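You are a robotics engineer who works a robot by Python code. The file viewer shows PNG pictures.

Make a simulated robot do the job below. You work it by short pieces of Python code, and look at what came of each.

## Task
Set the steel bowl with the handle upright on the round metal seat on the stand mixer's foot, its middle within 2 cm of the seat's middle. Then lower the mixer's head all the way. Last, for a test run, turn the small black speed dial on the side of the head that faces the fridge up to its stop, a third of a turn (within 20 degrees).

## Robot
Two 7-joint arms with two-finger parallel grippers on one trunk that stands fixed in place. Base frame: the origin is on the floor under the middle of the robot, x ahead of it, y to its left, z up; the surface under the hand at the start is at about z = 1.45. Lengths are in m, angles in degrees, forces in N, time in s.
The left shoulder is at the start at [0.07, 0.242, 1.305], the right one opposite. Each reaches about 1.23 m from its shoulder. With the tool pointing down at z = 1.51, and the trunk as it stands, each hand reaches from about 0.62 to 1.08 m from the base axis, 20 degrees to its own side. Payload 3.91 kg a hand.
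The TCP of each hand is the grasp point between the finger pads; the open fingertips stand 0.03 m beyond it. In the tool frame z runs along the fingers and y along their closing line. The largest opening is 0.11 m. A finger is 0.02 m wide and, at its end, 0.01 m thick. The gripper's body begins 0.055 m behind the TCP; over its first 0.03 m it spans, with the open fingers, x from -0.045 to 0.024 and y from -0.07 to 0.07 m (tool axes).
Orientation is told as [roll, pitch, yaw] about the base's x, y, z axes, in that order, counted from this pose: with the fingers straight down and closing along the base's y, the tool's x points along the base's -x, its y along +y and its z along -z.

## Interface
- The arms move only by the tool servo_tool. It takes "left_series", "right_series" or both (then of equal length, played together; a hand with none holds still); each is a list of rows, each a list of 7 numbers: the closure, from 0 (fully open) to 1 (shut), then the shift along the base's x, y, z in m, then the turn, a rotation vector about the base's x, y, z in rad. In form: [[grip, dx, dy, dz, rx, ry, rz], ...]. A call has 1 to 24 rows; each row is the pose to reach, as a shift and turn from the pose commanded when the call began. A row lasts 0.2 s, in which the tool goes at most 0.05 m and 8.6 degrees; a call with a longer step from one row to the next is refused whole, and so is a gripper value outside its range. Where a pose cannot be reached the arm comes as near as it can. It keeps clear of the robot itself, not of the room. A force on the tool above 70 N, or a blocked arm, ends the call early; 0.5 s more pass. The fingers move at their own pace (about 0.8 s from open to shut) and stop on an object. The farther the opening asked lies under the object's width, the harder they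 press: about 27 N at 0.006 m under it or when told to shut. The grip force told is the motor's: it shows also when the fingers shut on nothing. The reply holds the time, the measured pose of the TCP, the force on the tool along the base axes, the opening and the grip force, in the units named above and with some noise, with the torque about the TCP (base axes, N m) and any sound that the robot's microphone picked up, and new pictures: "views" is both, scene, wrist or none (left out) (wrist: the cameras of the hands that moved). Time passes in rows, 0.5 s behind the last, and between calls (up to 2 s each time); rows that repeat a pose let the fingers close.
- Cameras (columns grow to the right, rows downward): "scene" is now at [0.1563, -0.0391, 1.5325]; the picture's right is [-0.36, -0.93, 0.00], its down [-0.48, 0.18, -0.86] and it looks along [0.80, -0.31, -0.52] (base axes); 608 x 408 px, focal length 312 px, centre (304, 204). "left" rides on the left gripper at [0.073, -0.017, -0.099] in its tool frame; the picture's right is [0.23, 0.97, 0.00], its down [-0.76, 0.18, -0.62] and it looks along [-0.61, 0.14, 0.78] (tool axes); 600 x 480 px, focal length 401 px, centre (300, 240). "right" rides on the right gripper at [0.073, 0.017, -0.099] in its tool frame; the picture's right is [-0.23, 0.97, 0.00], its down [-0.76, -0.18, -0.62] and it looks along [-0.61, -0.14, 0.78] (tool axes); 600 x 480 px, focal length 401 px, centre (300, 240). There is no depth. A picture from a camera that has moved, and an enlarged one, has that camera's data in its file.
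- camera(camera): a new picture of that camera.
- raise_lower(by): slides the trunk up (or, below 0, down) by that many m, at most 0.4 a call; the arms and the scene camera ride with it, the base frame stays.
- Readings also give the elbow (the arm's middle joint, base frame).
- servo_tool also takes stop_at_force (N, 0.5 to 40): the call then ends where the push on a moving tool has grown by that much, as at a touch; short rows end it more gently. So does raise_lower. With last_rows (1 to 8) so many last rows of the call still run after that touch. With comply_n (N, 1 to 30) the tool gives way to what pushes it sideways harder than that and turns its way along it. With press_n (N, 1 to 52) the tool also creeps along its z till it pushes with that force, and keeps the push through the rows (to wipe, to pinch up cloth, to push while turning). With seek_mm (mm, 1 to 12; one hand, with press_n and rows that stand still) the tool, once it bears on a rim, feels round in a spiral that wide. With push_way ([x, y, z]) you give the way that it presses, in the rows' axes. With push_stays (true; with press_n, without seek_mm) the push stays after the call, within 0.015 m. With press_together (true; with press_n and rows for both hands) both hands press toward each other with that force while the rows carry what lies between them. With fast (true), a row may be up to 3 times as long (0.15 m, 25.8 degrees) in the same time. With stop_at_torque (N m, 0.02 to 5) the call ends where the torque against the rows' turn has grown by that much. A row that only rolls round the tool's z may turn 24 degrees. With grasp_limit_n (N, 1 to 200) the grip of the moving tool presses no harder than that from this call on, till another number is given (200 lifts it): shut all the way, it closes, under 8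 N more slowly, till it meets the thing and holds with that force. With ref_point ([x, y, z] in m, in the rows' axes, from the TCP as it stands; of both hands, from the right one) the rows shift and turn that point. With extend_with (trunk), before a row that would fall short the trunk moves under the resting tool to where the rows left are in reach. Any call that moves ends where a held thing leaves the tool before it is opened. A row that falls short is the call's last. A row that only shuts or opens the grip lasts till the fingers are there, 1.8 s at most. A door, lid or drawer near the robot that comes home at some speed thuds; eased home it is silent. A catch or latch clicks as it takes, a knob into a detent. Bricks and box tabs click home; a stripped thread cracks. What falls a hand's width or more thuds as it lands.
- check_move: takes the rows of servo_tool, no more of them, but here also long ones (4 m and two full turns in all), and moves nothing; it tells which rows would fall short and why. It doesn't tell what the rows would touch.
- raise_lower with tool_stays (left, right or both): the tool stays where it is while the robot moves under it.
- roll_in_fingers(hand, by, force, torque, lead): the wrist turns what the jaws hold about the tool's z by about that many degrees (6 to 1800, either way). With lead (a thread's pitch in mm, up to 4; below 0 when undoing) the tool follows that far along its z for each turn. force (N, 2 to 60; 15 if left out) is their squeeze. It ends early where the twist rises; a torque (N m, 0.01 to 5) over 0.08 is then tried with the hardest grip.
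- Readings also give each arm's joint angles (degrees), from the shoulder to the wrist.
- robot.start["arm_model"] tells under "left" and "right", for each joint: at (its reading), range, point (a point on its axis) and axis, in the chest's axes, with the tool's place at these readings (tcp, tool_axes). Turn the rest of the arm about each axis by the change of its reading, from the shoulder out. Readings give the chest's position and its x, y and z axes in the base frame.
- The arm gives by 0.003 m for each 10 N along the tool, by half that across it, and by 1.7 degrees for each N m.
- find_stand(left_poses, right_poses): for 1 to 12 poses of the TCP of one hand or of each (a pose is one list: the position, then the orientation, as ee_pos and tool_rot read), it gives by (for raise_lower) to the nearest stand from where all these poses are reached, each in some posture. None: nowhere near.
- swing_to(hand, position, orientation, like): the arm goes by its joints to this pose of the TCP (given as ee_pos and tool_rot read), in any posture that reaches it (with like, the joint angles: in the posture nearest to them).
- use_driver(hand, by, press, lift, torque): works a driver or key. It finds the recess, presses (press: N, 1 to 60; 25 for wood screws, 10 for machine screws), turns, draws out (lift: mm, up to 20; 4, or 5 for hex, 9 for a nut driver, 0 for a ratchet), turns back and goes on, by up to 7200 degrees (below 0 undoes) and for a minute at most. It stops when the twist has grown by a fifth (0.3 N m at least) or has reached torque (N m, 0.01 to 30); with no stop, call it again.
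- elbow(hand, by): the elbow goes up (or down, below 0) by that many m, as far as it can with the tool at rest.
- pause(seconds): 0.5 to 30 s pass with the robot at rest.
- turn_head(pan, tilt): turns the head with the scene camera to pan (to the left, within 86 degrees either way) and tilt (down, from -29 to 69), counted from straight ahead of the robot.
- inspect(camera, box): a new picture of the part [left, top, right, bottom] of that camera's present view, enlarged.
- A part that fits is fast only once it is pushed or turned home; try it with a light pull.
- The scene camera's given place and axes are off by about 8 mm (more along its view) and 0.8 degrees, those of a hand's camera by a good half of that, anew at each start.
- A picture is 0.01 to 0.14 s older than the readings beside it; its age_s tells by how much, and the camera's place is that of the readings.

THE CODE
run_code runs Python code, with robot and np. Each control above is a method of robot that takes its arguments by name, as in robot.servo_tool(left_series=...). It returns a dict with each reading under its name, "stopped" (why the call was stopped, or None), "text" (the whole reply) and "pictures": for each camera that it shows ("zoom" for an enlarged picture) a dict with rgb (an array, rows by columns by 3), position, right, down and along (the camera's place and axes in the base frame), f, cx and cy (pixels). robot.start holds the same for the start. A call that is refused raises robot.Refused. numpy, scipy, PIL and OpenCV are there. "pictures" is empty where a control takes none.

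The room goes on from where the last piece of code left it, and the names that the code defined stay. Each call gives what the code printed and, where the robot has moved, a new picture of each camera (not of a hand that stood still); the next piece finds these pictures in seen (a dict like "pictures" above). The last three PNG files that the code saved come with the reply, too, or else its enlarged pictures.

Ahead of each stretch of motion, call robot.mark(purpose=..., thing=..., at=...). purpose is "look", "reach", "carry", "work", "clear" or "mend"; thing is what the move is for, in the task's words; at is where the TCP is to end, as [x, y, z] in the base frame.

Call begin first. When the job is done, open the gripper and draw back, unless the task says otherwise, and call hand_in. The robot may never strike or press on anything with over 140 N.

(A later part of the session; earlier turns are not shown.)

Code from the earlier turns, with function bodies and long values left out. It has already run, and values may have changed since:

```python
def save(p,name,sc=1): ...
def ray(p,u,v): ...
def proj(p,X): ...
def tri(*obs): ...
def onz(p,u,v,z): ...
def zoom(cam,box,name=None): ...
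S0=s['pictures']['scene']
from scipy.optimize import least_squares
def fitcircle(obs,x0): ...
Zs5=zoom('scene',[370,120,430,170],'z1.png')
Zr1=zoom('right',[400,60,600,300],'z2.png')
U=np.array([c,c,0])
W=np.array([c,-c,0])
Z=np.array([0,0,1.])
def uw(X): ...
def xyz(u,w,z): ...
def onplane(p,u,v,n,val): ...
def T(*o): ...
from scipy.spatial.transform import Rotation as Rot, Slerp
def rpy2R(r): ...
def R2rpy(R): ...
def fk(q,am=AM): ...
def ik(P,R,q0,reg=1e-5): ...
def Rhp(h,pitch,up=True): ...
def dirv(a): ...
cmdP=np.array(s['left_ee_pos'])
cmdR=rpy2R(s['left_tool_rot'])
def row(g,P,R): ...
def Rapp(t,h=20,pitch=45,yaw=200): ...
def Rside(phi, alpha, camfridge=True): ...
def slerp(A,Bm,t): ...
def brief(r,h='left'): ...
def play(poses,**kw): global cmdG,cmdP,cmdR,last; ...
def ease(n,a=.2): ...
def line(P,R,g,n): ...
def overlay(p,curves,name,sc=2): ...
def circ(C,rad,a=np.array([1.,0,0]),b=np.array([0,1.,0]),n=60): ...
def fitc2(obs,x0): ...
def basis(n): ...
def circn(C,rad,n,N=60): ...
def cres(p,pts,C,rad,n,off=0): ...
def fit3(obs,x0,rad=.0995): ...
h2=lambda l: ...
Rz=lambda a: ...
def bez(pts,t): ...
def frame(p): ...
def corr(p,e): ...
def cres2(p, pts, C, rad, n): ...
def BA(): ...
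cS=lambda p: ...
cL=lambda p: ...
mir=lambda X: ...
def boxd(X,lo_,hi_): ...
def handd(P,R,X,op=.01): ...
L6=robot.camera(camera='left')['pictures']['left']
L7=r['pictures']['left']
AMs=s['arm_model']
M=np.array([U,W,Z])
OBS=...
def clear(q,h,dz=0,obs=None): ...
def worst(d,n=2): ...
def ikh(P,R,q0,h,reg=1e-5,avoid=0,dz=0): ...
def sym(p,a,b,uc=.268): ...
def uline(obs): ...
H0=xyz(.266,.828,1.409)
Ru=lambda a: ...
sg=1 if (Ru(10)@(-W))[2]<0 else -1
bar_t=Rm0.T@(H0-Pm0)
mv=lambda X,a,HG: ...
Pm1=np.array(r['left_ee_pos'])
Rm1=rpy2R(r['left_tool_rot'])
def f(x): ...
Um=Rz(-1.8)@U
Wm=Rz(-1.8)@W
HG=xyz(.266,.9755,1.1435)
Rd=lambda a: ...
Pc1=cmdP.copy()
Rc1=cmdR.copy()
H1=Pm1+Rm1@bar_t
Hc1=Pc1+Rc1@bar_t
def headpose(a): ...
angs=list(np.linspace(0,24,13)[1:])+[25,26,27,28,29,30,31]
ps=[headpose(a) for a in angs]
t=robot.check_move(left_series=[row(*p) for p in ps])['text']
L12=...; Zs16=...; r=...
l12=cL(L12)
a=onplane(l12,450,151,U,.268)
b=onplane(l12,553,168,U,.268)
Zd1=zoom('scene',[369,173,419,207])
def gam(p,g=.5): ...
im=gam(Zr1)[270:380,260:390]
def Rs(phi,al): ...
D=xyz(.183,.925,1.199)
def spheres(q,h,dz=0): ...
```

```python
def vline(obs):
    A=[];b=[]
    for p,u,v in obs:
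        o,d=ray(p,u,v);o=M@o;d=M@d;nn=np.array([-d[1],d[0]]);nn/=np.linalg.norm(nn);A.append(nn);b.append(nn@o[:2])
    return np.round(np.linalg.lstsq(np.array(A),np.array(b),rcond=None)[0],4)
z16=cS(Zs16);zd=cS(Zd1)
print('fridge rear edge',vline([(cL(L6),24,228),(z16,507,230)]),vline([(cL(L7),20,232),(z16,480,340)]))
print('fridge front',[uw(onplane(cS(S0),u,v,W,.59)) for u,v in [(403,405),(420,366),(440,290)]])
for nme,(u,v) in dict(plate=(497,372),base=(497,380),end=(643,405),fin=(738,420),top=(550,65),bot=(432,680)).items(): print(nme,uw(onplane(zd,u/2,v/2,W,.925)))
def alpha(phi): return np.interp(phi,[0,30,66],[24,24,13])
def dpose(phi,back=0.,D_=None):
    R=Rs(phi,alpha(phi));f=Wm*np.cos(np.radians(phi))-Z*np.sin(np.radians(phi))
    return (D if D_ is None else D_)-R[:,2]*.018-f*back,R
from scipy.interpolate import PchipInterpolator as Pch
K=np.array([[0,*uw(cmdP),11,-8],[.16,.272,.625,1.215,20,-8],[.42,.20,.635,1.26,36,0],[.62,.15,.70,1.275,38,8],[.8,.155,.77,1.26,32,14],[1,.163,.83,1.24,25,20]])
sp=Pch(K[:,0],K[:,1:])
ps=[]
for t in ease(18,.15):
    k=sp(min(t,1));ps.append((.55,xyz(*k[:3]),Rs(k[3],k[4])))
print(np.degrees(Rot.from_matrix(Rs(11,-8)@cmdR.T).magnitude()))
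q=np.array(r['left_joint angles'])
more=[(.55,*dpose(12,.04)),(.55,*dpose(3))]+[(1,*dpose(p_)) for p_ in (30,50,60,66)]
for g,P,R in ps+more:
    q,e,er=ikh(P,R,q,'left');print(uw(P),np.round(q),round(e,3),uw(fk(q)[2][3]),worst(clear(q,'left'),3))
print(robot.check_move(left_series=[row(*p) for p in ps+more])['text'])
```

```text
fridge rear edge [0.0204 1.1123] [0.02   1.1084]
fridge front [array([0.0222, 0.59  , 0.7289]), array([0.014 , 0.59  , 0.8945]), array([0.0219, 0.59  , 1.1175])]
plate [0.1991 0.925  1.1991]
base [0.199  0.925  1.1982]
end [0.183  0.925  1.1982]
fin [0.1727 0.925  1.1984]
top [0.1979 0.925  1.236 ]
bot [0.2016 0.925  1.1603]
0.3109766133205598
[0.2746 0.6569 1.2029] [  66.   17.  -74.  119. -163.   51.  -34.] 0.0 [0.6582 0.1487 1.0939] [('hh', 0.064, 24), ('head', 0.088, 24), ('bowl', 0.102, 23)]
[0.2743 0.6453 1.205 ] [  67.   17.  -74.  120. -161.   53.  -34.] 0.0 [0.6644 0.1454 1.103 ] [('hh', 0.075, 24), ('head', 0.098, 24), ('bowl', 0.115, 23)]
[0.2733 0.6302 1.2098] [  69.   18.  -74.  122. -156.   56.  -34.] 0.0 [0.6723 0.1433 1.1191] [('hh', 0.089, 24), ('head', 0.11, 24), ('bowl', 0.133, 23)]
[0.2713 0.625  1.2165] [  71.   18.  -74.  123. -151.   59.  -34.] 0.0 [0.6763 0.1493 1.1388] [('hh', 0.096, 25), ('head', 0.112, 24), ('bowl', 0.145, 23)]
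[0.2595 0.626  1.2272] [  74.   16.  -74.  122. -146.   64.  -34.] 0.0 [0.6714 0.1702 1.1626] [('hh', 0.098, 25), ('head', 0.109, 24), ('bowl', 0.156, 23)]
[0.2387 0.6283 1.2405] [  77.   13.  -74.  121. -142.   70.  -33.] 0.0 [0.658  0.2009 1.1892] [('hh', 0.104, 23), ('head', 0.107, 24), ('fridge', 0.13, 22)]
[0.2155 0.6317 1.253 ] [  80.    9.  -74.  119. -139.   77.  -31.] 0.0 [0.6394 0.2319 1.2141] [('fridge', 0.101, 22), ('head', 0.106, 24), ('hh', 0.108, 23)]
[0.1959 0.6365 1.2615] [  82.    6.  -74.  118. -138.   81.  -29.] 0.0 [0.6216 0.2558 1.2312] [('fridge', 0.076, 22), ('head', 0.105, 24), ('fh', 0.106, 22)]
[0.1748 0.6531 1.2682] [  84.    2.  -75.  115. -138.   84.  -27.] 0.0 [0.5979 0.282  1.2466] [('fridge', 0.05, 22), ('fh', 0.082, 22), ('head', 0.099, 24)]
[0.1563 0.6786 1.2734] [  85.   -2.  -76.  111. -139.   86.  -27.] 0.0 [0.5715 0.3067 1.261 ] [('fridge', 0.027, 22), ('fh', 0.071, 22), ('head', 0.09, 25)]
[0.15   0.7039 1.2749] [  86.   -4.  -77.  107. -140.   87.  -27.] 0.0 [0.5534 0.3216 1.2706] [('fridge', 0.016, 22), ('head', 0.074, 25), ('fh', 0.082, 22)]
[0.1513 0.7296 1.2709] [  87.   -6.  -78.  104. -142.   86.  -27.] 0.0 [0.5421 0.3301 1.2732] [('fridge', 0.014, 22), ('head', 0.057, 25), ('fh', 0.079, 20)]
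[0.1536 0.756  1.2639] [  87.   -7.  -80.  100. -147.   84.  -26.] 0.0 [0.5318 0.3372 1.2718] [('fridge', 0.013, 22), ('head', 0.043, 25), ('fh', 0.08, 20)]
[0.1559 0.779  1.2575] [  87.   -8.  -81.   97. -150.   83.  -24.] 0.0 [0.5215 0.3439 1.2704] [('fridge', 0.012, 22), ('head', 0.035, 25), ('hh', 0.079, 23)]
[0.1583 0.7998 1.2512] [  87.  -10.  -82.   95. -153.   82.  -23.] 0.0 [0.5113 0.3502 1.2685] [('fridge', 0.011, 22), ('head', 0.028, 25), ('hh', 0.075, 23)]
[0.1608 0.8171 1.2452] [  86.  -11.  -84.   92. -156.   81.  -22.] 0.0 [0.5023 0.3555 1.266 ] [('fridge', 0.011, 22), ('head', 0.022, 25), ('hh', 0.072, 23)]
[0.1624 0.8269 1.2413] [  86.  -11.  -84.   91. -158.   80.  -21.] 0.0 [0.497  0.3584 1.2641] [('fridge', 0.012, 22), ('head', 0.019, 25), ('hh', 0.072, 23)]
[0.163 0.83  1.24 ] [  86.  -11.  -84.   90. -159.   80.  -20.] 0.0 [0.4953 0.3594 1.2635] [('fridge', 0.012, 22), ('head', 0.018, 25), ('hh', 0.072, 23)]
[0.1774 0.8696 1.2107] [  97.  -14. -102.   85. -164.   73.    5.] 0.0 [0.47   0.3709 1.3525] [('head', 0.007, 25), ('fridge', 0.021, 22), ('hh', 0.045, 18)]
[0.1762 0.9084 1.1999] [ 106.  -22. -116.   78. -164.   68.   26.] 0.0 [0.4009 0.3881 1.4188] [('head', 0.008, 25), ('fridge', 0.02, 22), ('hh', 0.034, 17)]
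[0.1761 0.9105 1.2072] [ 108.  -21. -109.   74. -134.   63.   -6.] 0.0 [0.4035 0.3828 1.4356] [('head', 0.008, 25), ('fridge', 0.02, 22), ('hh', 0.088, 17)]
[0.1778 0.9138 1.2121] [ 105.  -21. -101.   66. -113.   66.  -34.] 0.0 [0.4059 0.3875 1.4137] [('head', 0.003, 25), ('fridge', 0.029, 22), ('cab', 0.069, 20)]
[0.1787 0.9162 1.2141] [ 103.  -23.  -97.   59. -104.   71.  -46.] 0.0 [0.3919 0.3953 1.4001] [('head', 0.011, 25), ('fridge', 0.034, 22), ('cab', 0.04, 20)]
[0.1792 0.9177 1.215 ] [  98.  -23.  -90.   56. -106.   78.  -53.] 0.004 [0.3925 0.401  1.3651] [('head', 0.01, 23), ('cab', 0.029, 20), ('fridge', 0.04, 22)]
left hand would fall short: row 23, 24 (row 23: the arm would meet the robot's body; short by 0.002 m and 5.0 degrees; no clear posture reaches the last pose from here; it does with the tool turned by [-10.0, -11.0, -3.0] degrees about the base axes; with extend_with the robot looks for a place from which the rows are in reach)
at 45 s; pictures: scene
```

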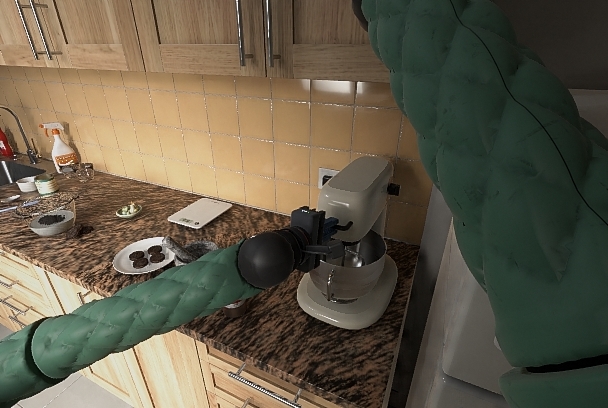

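```python
base=[row(*ps[i]) for i in (3,7,10,14,17)]
for al_top in (24,18,13):
    alpha=lambda phi:np.interp(phi,[0,30,60],[24,24,al_top])
    phs=[20,40,44,47,50,53,56,59,62]
    print(al_top,robot.check_move(left_series=base+[row(.55,*dpose(5))]+[row(1,*dpose(p_)) for p_ in phs])['text'][:170])
alpha=lambda phi:24
phs=[12,8,5,2,0,-2,-4,-7,-10]
print(robot.check_move(left_series=base+[row(.55,*dpose(p_)) for p_ in phs])['text'][:170])
for dz in (0,-.2,-.35):
  for q0 in ([160,10,140,115,20,-60,0],[160,10,140,115,20,-60,120],[160,10,140,115,20,-60,-120]):
    q=np.array(q0,float);out=[]
    for phi in (0,-30,-55,-30,0,30,50,68):
        q,e,er=ikh(*dpose(phi),q,'right',avoid=.05,dz=dz);out.append((phi,np.round(q),round(e,3),round(er,1),uw(fk(q,AMs['right'])[2][3]+Z*dz),worst({k:v[:21] for k,v in clear(q,'right',dz).items()},2)))
    if out[0][2]<.003:
        print(dz,q0)
        for o in out[2:]:print('  ',*o)
        break
```

```text
24 left hand would fall short: row 13, 14, 15 (row 13: the arm would meet the robot's body; short by 0.001 m and 4.0 degrees; no clear posture reaches the last pose from her
18 left hand would fall short: row 13, 14, 15 (row 13: the arm would meet the robot's body; short by 0.001 m and 3.0 degrees; no clear posture reaches the last pose from her
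13 every row is in reach
left hand would fall short: row 11, 12, 13, 14 (row 11: the arm would meet the robot's body; short by 0.001 m and 4.0 degrees; another posture of the arm reaches the last
0 [160, 10, 140, 115, 20, -60, 0]
   -55 [  97.  -19.  127.  108.   51. -110.  118.] 0.0 0.1 [0.3564 0.4964 1.3357] [('head', -0.03, 16), ('hh', -0.028, 14)]
   -30 [ 118.   -8.  147.  118.   22. -103.  108.] 0.0 0.0 [0.2727 0.5373 1.5203] [('head', 0.004, 16), ('bowl', 0.012, 20)]
   0 [127. -14. 144. 124.   7. -73. 124.] 0.0 0.0 [0.272  0.4707 1.5912] [('head', 0.03, 18), ('fridge', 0.031, 20)]
   30 [134. -15. 140. 122. -25. -47. 154.] 0.0 0.0 [0.2528 0.4302 1.6415] [('fridge', 0.031, 20), ('head', 0.052, 20)]
   50 [144.  -4. 147. 117. -53. -30. 172.] 0.002 1.9 [0.1417 0.4653 1.7128] [('fridge', 0.027, 20), ('cab', 0.076, 19)]
   68 [144.  -1. 147. 118. -57. -32. 172.] 0.02 18.3 [0.1181 0.4826 1.7166] [('fridge', 0.006, 20), ('cab', 0.074, 18)]
-0.2 [160, 10, 140, 115, 20, -60, 0]
   -55 [ 133.   -3.  147.  115.   11. -115.   91.] 0.0 0.0 [0.1827 0.5232 1.4432] [('bowl', 0.012, 18), ('head', 0.024, 15)]
   -30 [140.  -8. 146. 122.   9. -90. 102.] 0.0 0.0 [0.186  0.4507 1.4905] [('bowl', 0.012, 20), ('fridge', 0.031, 20)]
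   0 [147. -17. 141. 124.  -5. -56. 125.] 0.0 0.0 [0.2005 0.3592 1.5183] [('fridge', 0.031, 20), ('head', 0.047, 20)]
   30 [155. -13. 143. 118. -48. -28. 165.] 0.0 0.0 [0.1305 0.3396 1.5674] [('fridge', 0.031, 20), ('head', 0.052, 20)]
   50 [159.  -6. 147. 116. -58. -23. 172.] 0.015 13.7 [0.0659 0.3638 1.59  ] [('fridge', 0.012, 14), ('fh', 0.046, 14)]
   68 [160.  -4. 147. 117. -59. -24. 172.] 0.033 30.1 [0.05   0.3774 1.5917] [('fridge', -0.003, 14), ('fh', 0.031, 14)]
-0.35 [160, 10, 140, 115, 20, -60, 0]
   -55 [ 147.   -4.  146.  114.    3. -102.   88.] 0.0 0.0 [0.1198 0.4477 1.3846] [('bowl', 0.018, 20), ('fridge', 0.029, 20)]
   -30 [151. -14. 141. 119.   4. -75. 105.] 0.0 0.0 [0.1605 0.3557 1.3964] [('bowl', 0.012, 20), ('fridge', 0.031, 20)]
   0 [159. -17. 141. 118. -16. -41. 129.] 0.0 0.0 [0.1362 0.2863 1.4235] [('fridge', 0.031, 20), ('head', 0.047, 20)]
   30 [167.  -9. 147. 111. -61. -17. 172.] 0.006 5.7 [0.0393 0.2911 1.4626] [('fridge', 0.01, 15), ('fh', 0.027, 13)]
   50 [167.  -8. 147. 112. -59. -18. 172.] 0.025 24.1 [0.031  0.301  1.4637] [('fridge', 0.0, 15), ('fh', 0.019, 13)]
   68 [167.  -7. 147. 113. -57. -18. 172.] 0.042 40.5 [0.0237 0.3105 1.4644] [('fridge', -0.008, 14), ('fh', 0.01, 12)]
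at 45 s; pictures: scene
```

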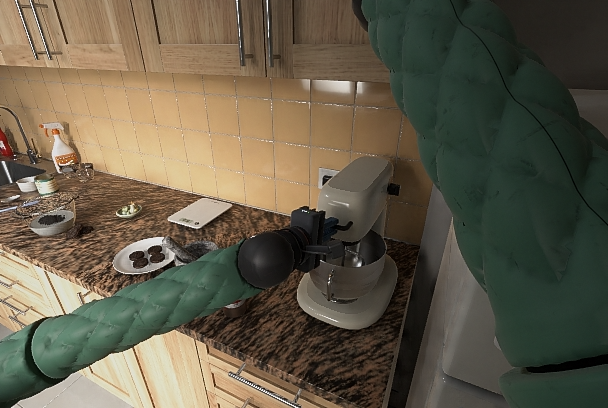

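```python
K=np.array([[0,*uw(cmdP),11,-8],[.16,.274,.627,1.213,18,-8],[.42,.21,.64,1.262,36,0],[.62,.167,.70,1.28,38,8],[.8,.166,.77,1.262,33,15],[1,.171,.835,1.238,26,22]])
sp=Pch(K[:,0],K[:,1:])
ps=[]
for t in ease(19,.15):
    k=sp(min(t,1));ps.append((np.interp(t,[0,.15,.5],[.76,.72,.53]),xyz(*k[:3]),Rs(k[3],k[4])))
q=np.array(r['left_joint angles']);mn=[]
for g,P,R in ps:
    q,e,er=ikh(P,R,q,'left');mn.append(worst(clear(q,'left'),2))
print(mn[8:])
t=robot.check_move(left_series=[row(*p) for p in ps])['text'];print(t)
if 'short' not in t:
    robot.mark(purpose='clear',thing="mixer's head",at=cmdP.tolist())
    r=play([(.76,cmdP,cmdR)],grasp_limit_n=200)
    robot.mark(purpose='reach',thing='small black speed dial',at=dpose(6)[0].tolist())
    r=play(ps,views='both');L13=robot.camera(camera='left')['pictures']['left']
    overlay(cL(L13),[circ(xyz(.199,.925,1.1985),.037,Wm,Z),circ(xyz(.183,.9245,1.1985),.014,Wm,Z,30)],'z0.png')
    print(cmdP-r['left_ee_pos'])
```

```text
[[('fridge', 0.075, 22), ('head', 0.099, 24)], [('fridge', 0.053, 22), ('fh', 0.089, 22)], [('fridge', 0.037, 22), ('head', 0.084, 25)], [('fridge', 0.031, 22), ('head', 0.068, 23)], [('fridge', 0.027, 22), ('head', 0.049, 23)], [('fridge', 0.023, 22), ('head', 0.034, 23)], [('fridge', 0.02, 22), ('head', 0.03, 23)], [('fridge', 0.018, 22), ('head', 0.025, 25)], [('fridge', 0.017, 22), ('head', 0.018, 25)], [('head', 0.014, 25), ('fridge', 0.017, 22)], [('head', 0.013, 25), ('fridge', 0.017, 22)]]
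every row is in reach
stop None | pos [0.6583, -0.2731, 1.2026] uw [0.2724, 0.6586, 1.2026] rot [-78.3, 1.7, 35.0] 
 F [-0.1, 0.3, -0.1] T [0.01, 0.01, 0.0] w 0.0267 ff 0.0 
 q [66.3, 16.5, -74.0, 118.7, -163.8, 50.1, -33.9] elbow uw [0.6491, 0.1388, 1.1035] chest [0.0123, -0.0022, 1.3042]
stop None | pos [0.7099, -0.4685, 1.2373] uw [0.1707, 0.8333, 1.2373] rot [-64.8, -9.1, 62.8] 
 F [0.0, 0.4, -0.7] T [0.02, -0.03, 0.01] w 0.0499 ff 0.1 
 q [92.4, -11.1, -90.4, 89.5, -153.1, 78.5, -14.4] elbow uw [0.4916, 0.3466, 1.3314] chest [0.0128, -0.0067, 1.308]
[ 0.00144942 -0.0010189   0.0007    ]
at 50 s; pictures: scene, left, z0.png
```

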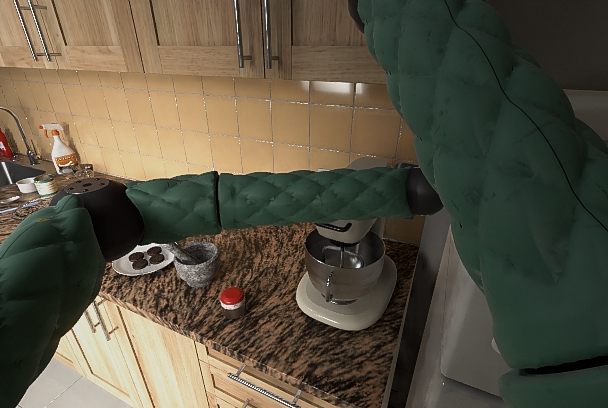

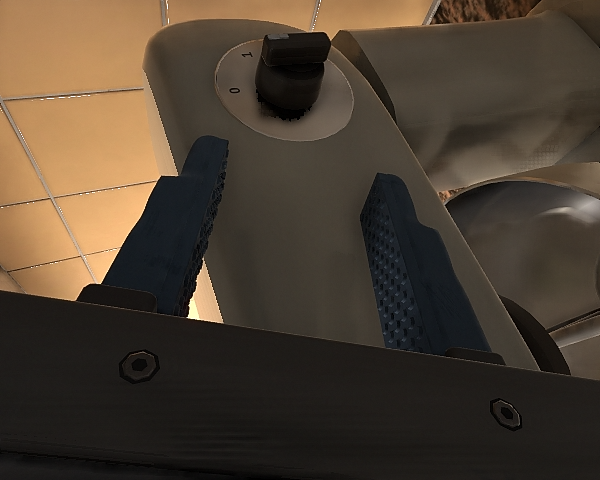

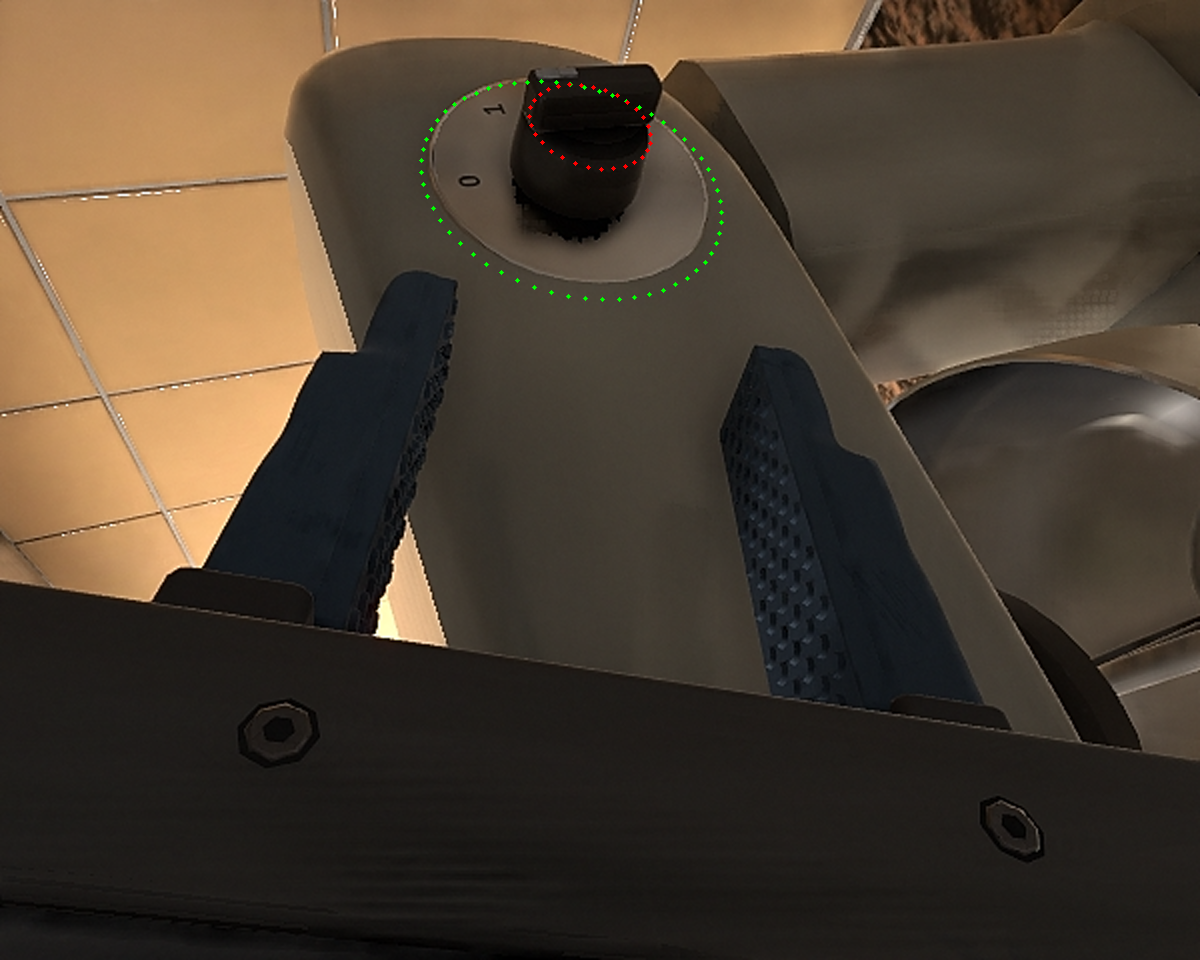

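```python
Zd2=zoom('left',[205,20,365,148]);save(gam(Zd2,.6),'z0.png',2)
plL=h2([(430,158),(440,120),(470,91),(520,77),(665,126),(695,160),(709,205),(697,243),(660,272),(600,283),(540,272),(480,240),(443,200)])
plS=h2([(553,66),(525,95),(495,170),(470,250),(440,400),(422,540),(418,640),(433,681),(465,650),(580,100)])
def fitplate(obs):
    def f(x):
        nn=Rz(x[4])@U;return np.concatenate([cres2(p,pts,x[:3],x[3],nn)*np.linalg.norm(x[:3]-p['position'])*wt for p,pts,wt in obs])
    rr=least_squares(f,[*xyz(.199,.927,1.199),.036,-1.8],x_scale=[.01]*4+[1]);return rr.x,np.abs(rr.fun).max()
x,e=fitplate([(cL(L13),plL,1),(zd,plS,.7)]);print(uw(x[:3]),x[3:],e)
PC=x[:3]
for nme,(u,v) in dict(zero=(470,181),one=(495,109)).items():
    X=onplane(cL(L13),u/2,v/2,Um,PC@Um)-PC;print(nme,np.degrees(np.arctan2(X@Wm,X[2])),np.linalg.norm(X))
print('mark',T((cL(L13),278,36.5),(zd,382,170)))
```

```text
[0.1992 0.9287 1.1979] [ 0.03485453 -2.49180575] 0.0004665092259800984
zero 0.6480557671937571 0.026426875721579285
one 62.698044454652106 0.02730117175262531
mark (array([0.1715, 0.927 , 1.2078]), [0.0003, 0.0003])
at 50 s; pictures: z0.png
```

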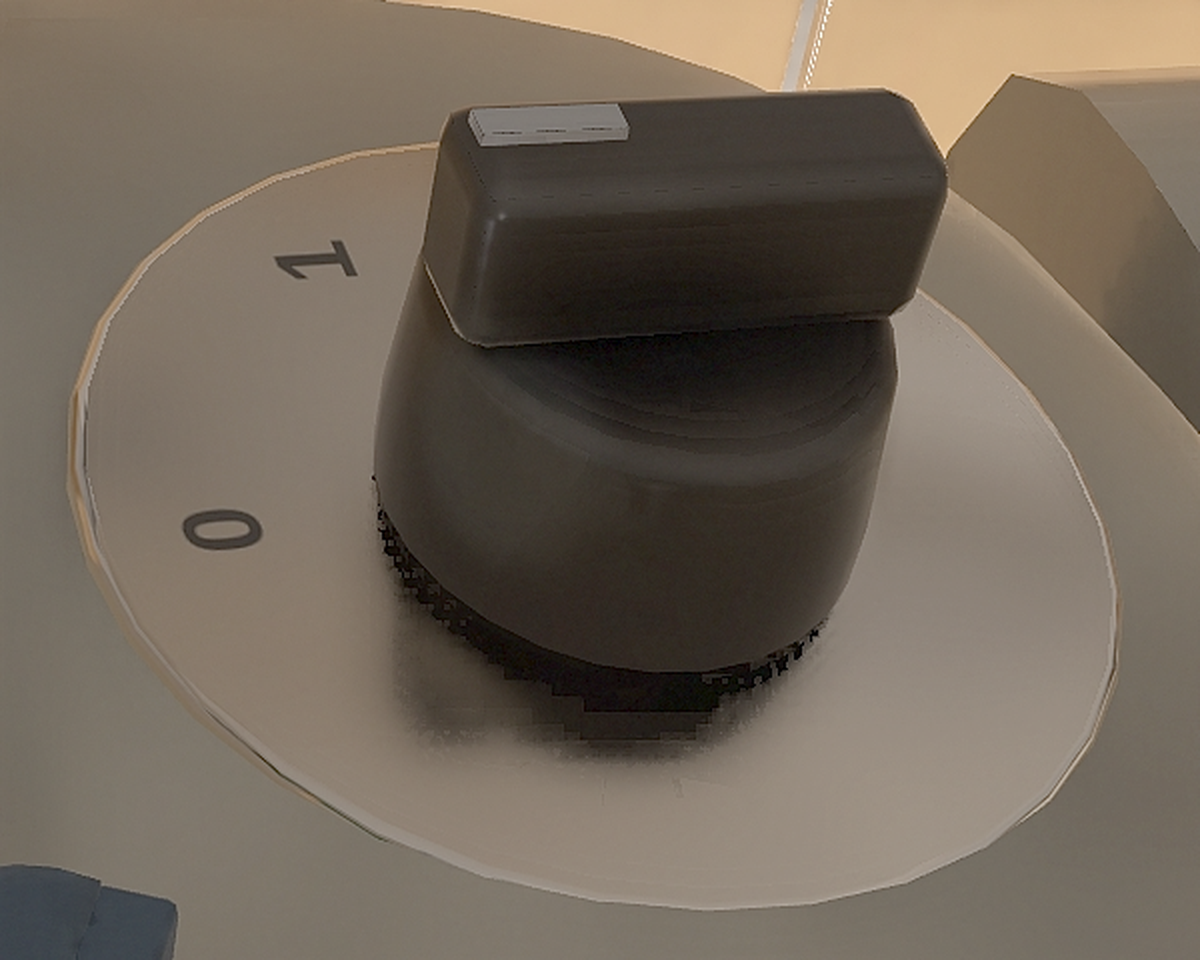

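```python
Um=Rz(-2.1)@U;Wm=Rz(-2.1)@W
def Rs(phi,al): return Rz(-2.1)@Rside(phi,al)
D=PC-Um*.0172-Wm*.0005
off=cmdP-np.array(r['left_ee_pos'])
def dpose(phi,back=0.,al=24):
    R=Rs(phi,al);f=Wm*np.cos(np.radians(phi))-Z*np.sin(np.radians(phi))
    return D-R[:,2]*.0185-f*back+off,R
ps=line(*dpose(5),.58,8)
t=robot.check_move(left_series=[row(*p) for p in ps]+[row(1,*dpose(p_)) for p_ in (20,35,45,48,50,52,54)])['text'];print(t)
r=play(ps,views='both',stop_at_force=8);L14=robot.camera(camera='left')['pictures']['left']
def dialview(p,name='z0.png',ang=None):
    q=cL(p);q['rgb']=gam(p,.65);cv=[circ(PC,.035,Wm,Z),circ(PC-Um*.016,.014,Wm,Z,30)]
    if ang is not None: cv.append([PC-Um*.0277+(Z*np.cos(np.radians(ang))+Wm*np.sin(np.radians(ang)))*k for k in np.linspace(0,.015,6)])
    overlay(q,cv,name)
def dstate(r):
    P=np.array(r['left_ee_pos']);R=rpy2R(r['left_tool_rot']);z=R[:,2]
    print('dial in tool',np.round(R.T@(D-P),4),'phi',round(np.degrees(np.arctan2(-z[2],z@Wm)),1),'al',round(np.degrees(np.arcsin(z@Um)),1),'y.u',round(np.degrees(R[:,1]@Um),1),'heard',r.get('heard'),
      'torque on axis',round((np.array(r['left_ft_torque'])+np.cross(P-D,r['left_ft_force']))@Um,3))
dialview(L14,ang=0);dstate(r);print(worst(clear(np.array(r['left_joint angles']),'left'),4))
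```

```text
left hand would fall short: row 12 (row 12: the arm would meet the robot's body; short by 0.001 m and 3.0 degrees; no clear posture reaches the last pose from here; it does with the tool turned by [-8.0, -12.0, -5.0] degrees about the base axes; with extend_with the robot looks for a place from which the rows are in reach)
stop None | pos [0.7687, -0.5199, 1.2006] uw [0.1759, 0.9112, 1.2006] rot [-84.5, -2.1, 66.3] 
 F [0.4, 0.5, 0.6] T [0.0, 0.04, 0.0] w 0.0468 ff 0.0 
 q [104.4, -20.1, -113.0, 77.9, -163.9, 67.4, 21.4] elbow uw [0.4082, 0.3737, 1.4167] chest [0.0123, -0.0068, 1.305]
dial in tool [0.0003 0.001  0.0176] phi 6.0 al 23.5 y.u -0.3 heard None torque on axis 0.037
[('head', 0.006, 25), ('fridge', 0.022, 22), ('hh', 0.033, 17), ('bowl', 0.052, 23)]
at 54 s; pictures: scene, left, z0.png
```

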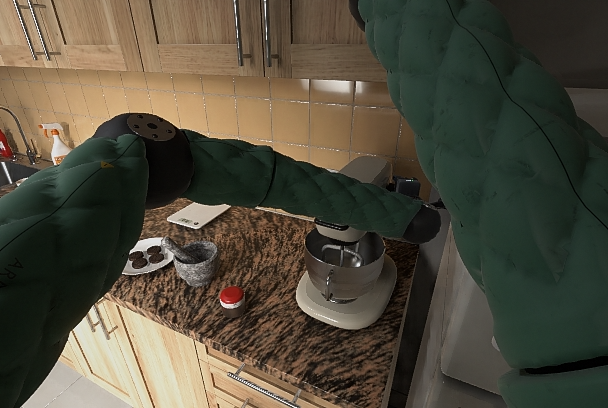

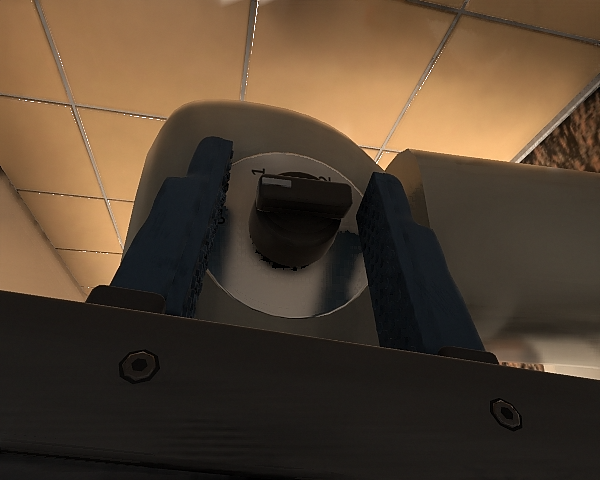

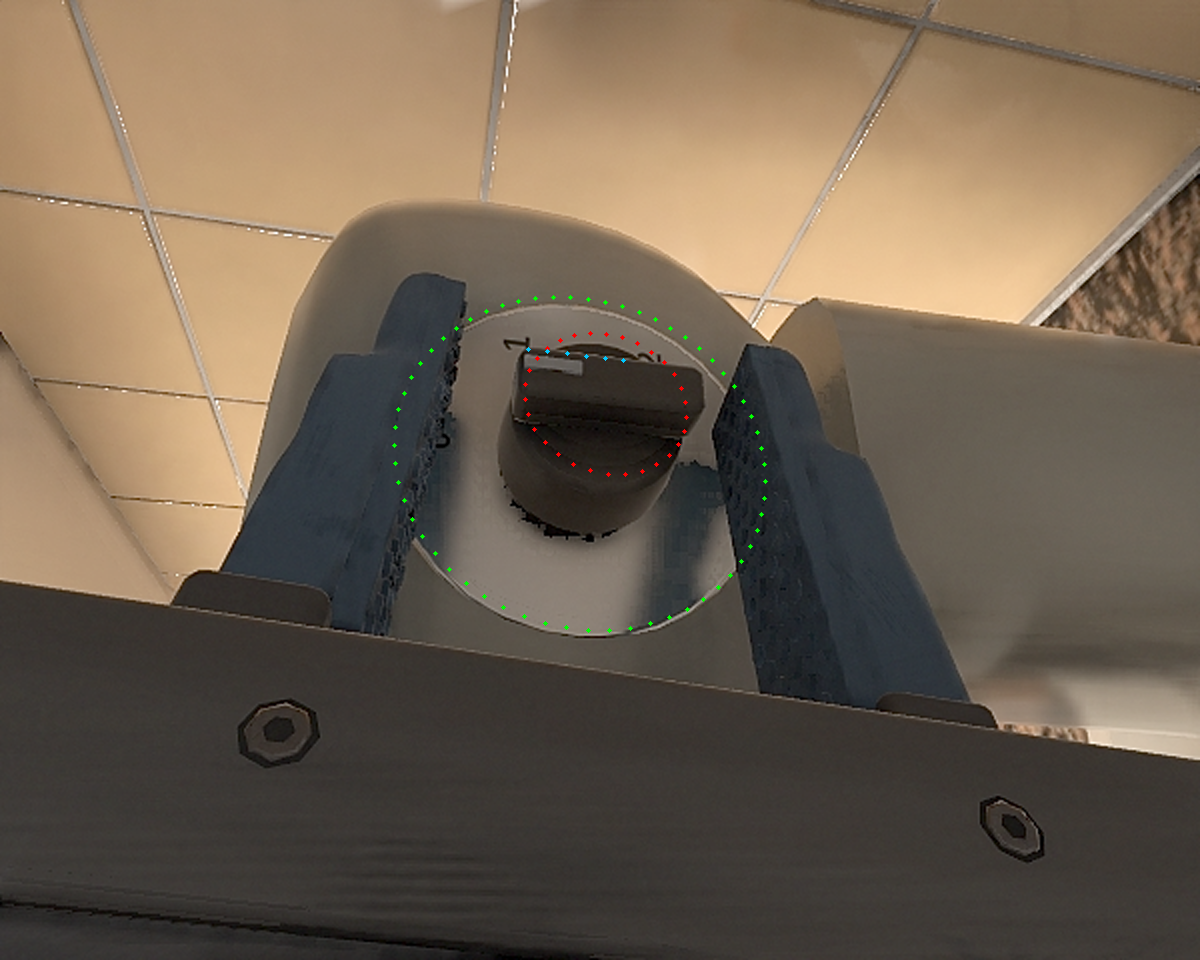

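```python
plL2=h2([(467,328),(510,310),(560,305),(620,314),(680,345),(725,387),(738,572),(690,614),(640,632),(590,637),(530,627),(470,598),(415,543)])
x,e=fitplate([(cL(L13),plL,1),(cL(L14),plL2,2),(zd,plS,.5)]);print(uw(x[:3]),x[3:],e)
PC=x[:3];D=PC-Um*.0172
dstate(r)
def stroke(dphi,dal,n):
    # turn about the dial's axis from the pose as it stands; lean in toward the head late in the stroke
    Pm=np.array(r['left_ee_pos']);Rm=rpy2R(r['left_tool_rot']);dt=Rm.T@(D-Pm);Dc=cmdP+cmdR@dt;out=[]
    for t in ease(n,.12):
        a=dphi*t;b=dal*np.clip((a-22)/(56-22),0,1.1)
        R=Rot.from_rotvec(-sg*Um*np.radians(a)).as_matrix()@cmdR@Rot.from_euler('y',b,degrees=True).as_matrix()
        out.append((1,Dc-R@dt,R))
    return out
for dphi,dal in ((56,12),(58,13),(54,12),(50,12)):
    ps=stroke(dphi,dal,13);z=ps[-1][2][:,2]
    t=robot.check_move(left_series=[row(*p) for p in ps])['text'];print(dphi,dal,np.degrees(np.arctan2(-z[2],z@Wm)),np.degrees(np.arcsin(z@Um)),t[:150])
ps=stroke(56,12,13)
t=robot.check_move(left_series=[row(*p) for p in ps])['text'];z=ps[-1][2][:,2]
if 'short' not in t and abs(np.degrees(np.arcsin(z@Um))-12)<2 and z[2]<-.7:
    robot.mark(purpose='work',thing='small black speed dial',at=ps[-1][1].tolist())
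    Pst,Rst=cmdP.copy(),cmdR.copy()
    r=play([(1,cmdP,cmdR)],grasp_limit_n=18);dstate(r)
    if not r['stopped'] and r['left_grip_width']>.02:
        r=play(ps,views='both',stop_at_force=20,stop_at_torque=.7);dstate(r);ps1=ps
        L15=robot.camera(camera='left')['pictures']['left'];dialview(L15,ang=56)
```

```text
[0.1981 0.9264 1.1989] [ 0.03448195 -1.79203077] 0.0013757397781613643
dial in tool [0.0007 0.0002 0.0154] phi 6.0 al 23.5 y.u -0.3 heard None torque on axis 0.036
56 12 61.0 12.000000000000004 every row is in reach
58 13 63.000000000000014 10.235294117647065 every row is in reach
54 12 58.99999999999999 12.705882352941183 every row is in reach
50 12 55.0 14.117647058823541 every row is in reach
stop None | pos [0.7678, -0.5206, 1.1998] uw [0.1748, 0.911, 1.1998] rot [-84.6, -2.2, 66.3] 
 F [-2.0, 1.3, -0.6] T [0.16, -0.11, -0.02] w 0.031 ff 16.1 
 q [104.4, -20.1, -113.1, 78.0, -164.1, 67.4, 21.4] elbow uw [0.4095, 0.3736, 1.4147] chest [0.0125, -0.0069, 1.305]
dial in tool [-0.0003 -0.0006  0.0159] phi 5.9 al 23.5 y.u -0.1 heard None torque on axis 0.031
stop None | pos [0.7744, -0.5249, 1.214] uw [0.1764, 0.9187, 1.214] rot [-29.0, -10.5, 48.3] 
 F [6.7, -3.7, 6.2] T [-0.01, -0.27, -0.22] w 0.0305 ff 14.7 
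 q [103.9, -22.1, -98.3, 58.8, -99.4, 68.8, -48.8] elbow uw [0.388, 0.3822, 1.4148] chest [0.0129, -0.0073, 1.3046]
dial in tool [-0.0012  0.0013  0.0172] phi 61.5 al 11.8 y.u 0.3 heard click torque on axis -0.039
at 60 s; pictures: scene, left, z0.png
```

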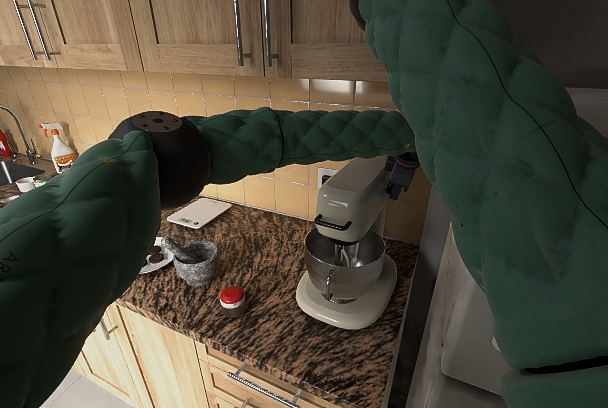

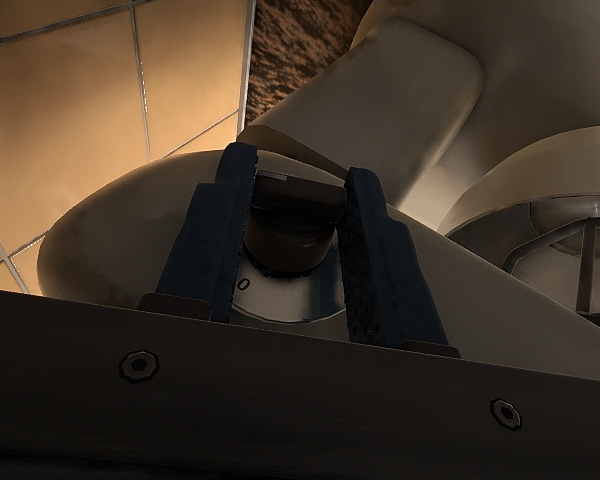

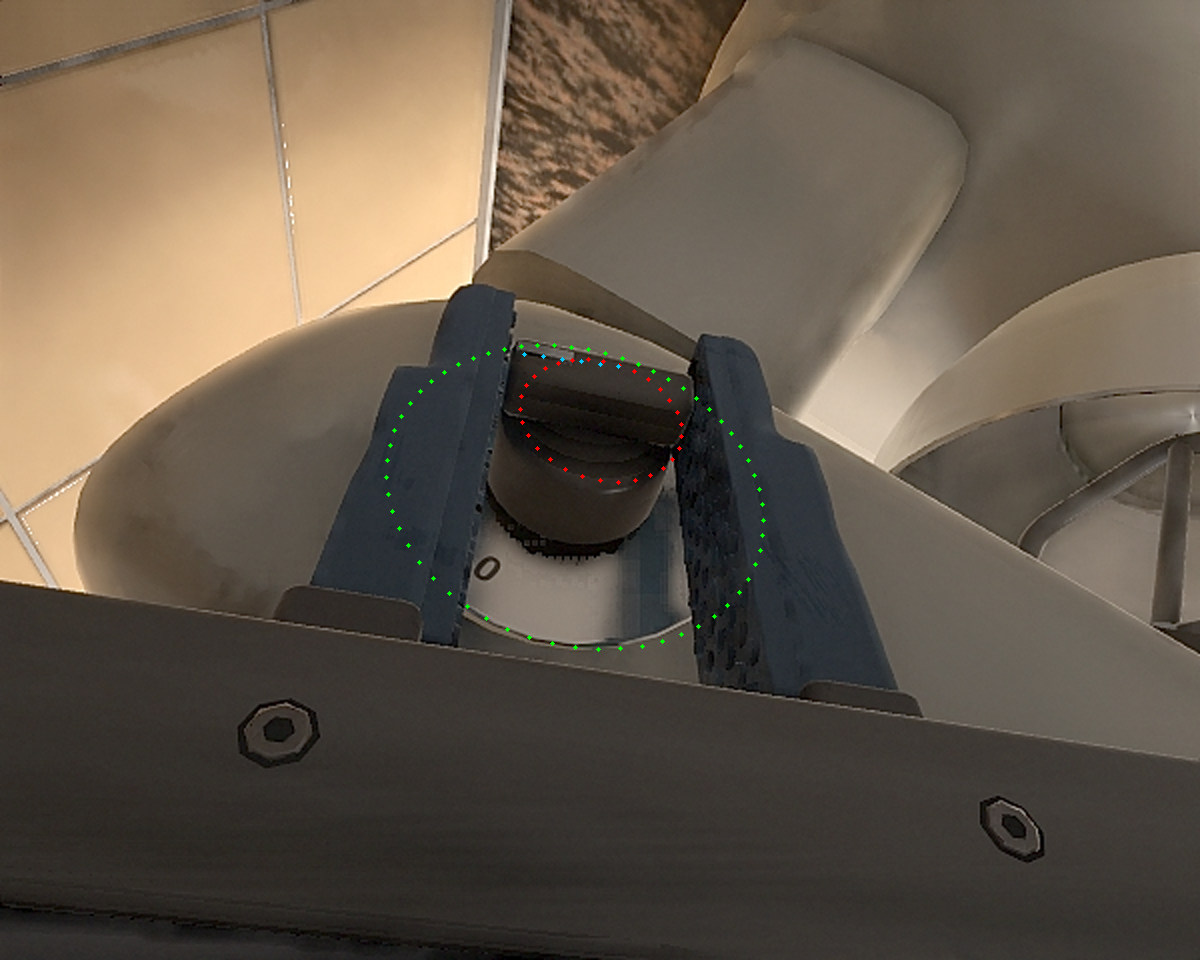

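```python
gO=.58
rev=[(gO,P,R) for g,P,R in ps1[-2::-1]]
Dc=Pst+Rst@np.array([.0007,.0002,.0165])
Rb=Rot.from_rotvec(sg*Um*np.radians(1.5)).as_matrix()
rev=rev[1:-1]+[(gO,Pst,Rst),(gO,Dc+Rb@(Pst-Dc),Rb@Rst)]
print(robot.check_move(left_series=[row(*p) for p in rev])['text'])
robot.mark(purpose='reach',thing='small black speed dial',at=rev[-1][1].tolist())
r=play([(gO,cmdP,cmdR)]);dstate(r)
if np.linalg.norm(r['left_ft_force'])<3:
    r=play(rev,views='both',stop_at_force=8);dstate(r)
    L16=robot.camera(camera='left')['pictures']['left'];dialview(L16,ang=60)
    print(worst(clear(np.array(r['left_joint angles']),'left'),4))
```

```text
every row is in reach
stop None | pos [0.7761, -0.5222, 1.2125] uw [0.1795, 0.918, 1.2125] rot [-29.0, -10.1, 48.8] 
 F [0.6, 0.9, 1.1] T [0.01, -0.02, 0.0] w 0.0464 ff 0.1 
 q [103.7, -22.0, -98.1, 58.9, -99.3, 69.0, -48.4] elbow uw [0.3914, 0.3792, 1.415] chest [0.0125, -0.0074, 1.3046]
dial in tool [ 0.0016 -0.0002  0.0156] phi 61.6 al 11.7 y.u -0.3 heard None torque on axis -0.001
stop None | pos [0.7661, -0.52, 1.2006] uw [0.174, 0.9094, 1.2006] rot [-85.8, -1.3, 66.7] 
 F [0.1, 0.8, 0.2] T [0.01, 0.03, 0.0] w 0.0464 ff 0.0 
 q [105.9, -20.9, -114.9, 78.1, -163.9, 67.8, 24.7] elbow uw [0.4014, 0.3782, 1.4268] chest [0.0126, -0.0076, 1.3036]
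dial in tool [-0.0003  0.0004  0.0178] phi 4.6 al 23.8 y.u -0.5 heard None torque on axis 0.03
[('head', 0.007, 25), ('fridge', 0.021, 22), ('hh', 0.035, 17), ('bowl', 0.051, 23)]
at 68 s; pictures: scene, left, z0.png
```

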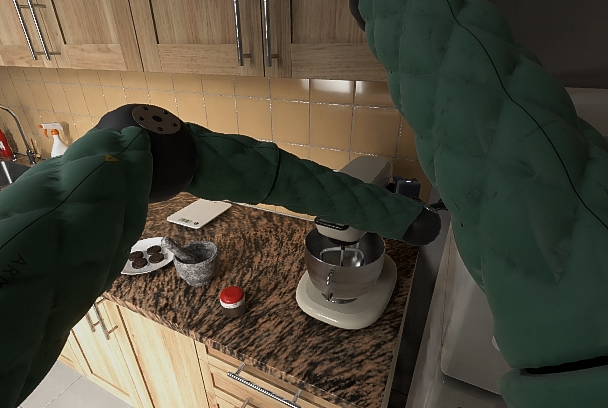

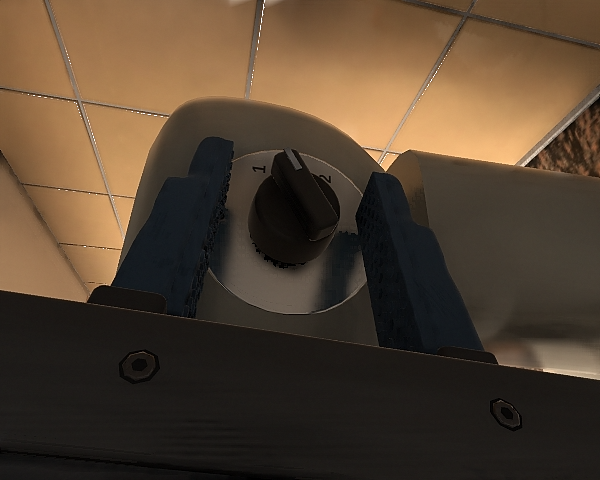

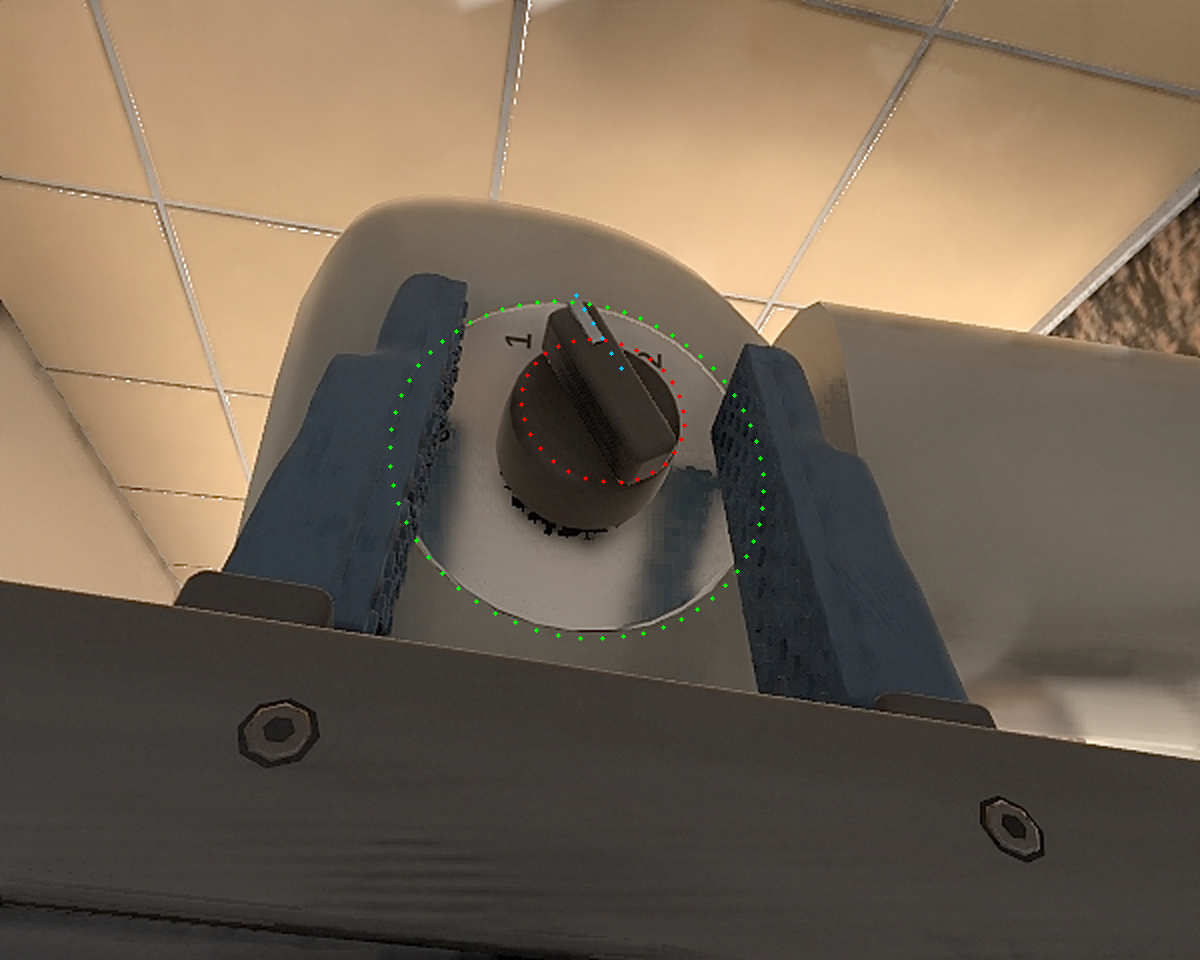

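```python
ok=None
for dphi,dal in ((62,12.7),(61,12.5),(60,12.3),(59,12),(58,12)):
    ps=stroke(dphi,dal,14);tt=ease(14,.12)
    ps=[(g,P+(-U*.0025+W*.0003+Z*.0012)*t,R) for (g,P,R),t in zip(ps,tt)]
    z=ps[-1][2][:,2]
    t=robot.check_move(left_series=[row(*p) for p in ps])['text'];print(dphi,dal,np.degrees(np.arctan2(-z[2],z@Wm)),np.degrees(np.arcsin(z@Um)),t[:150])
    if 'short' not in t: ok=dphi;break
if ok:
    robot.mark(purpose='work',thing='small black speed dial',at=ps[-1][1].tolist())
    r=play([(1,cmdP,cmdR)],grasp_limit_n=18);dstate(r)
    if not r['stopped'] and r['left_grip_width']>.02:
        r=play(ps,views='both',stop_at_force=20,stop_at_torque=.45);dstate(r);ps2=ps
        L17=robot.camera(camera='left')['pictures']['left'];dialview(L17,ang=120)
```

```text
62 12.7 65.49999999999999 10.03000000000001 left hand would fall short: row 13 (row 13: the arm would meet the robot's body; short by 0.002 m and 4.0 degrees; no clear posture reaches the last p
61 12.5 64.49999999999999 10.25000000000001 left hand would fall short: row 13, 14 (row 13: the arm would meet the robot's body; short by 0.002 m and 4.0 degrees; no clear posture reaches the la
60 12.3 63.49999999999999 10.470000000000011 left hand would fall short: row 14 (row 14: joint 2 at its end (1 is at the shoulder); short by 0.001 m and 3.0 degrees; the last pose is in reach wit
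59 12 62.50000000000002 10.941176470588255 every row is in reach
stop None | pos [0.766, -0.519, 1.1991] uw [0.1747, 0.9086, 1.1991] rot [-85.8, -1.6, 66.5] 
 F [-2.6, 2.0, 0.0] T [0.03, -0.01, 0.01] w 0.0303 ff 16.1 
 q [105.9, -20.9, -115.0, 78.1, -163.9, 67.8, 24.6] elbow uw [0.3998, 0.375, 1.4247] chest [0.0116, -0.0049, 1.3042]
dial in tool [ 0.0005 -0.0011  0.0181] phi 4.6 al 23.6 y.u -0.2 heard None torque on axis 0.014
stop None | pos [0.7747, -0.5225, 1.2176] uw [0.1783, 0.9173, 1.2176] rot [-27.0, -10.0, 48.0] 
 F [2.2, 6.1, 0.4] T [0.24, -0.12, 0.09] w 0.0302 ff 16.2 
 q [99.2, -22.3, -91.3, 57.3, -105.2, 74.8, -51.5] elbow uw [0.3912, 0.3864, 1.3823] chest [0.0126, -0.0043, 1.3057]
dial in tool [0.0012 0.0009 0.0207] phi 63.5 al 11.2 y.u -0.0 heard click torque on axis 0.042
at 77 s; pictures: scene, left, z0.png
```

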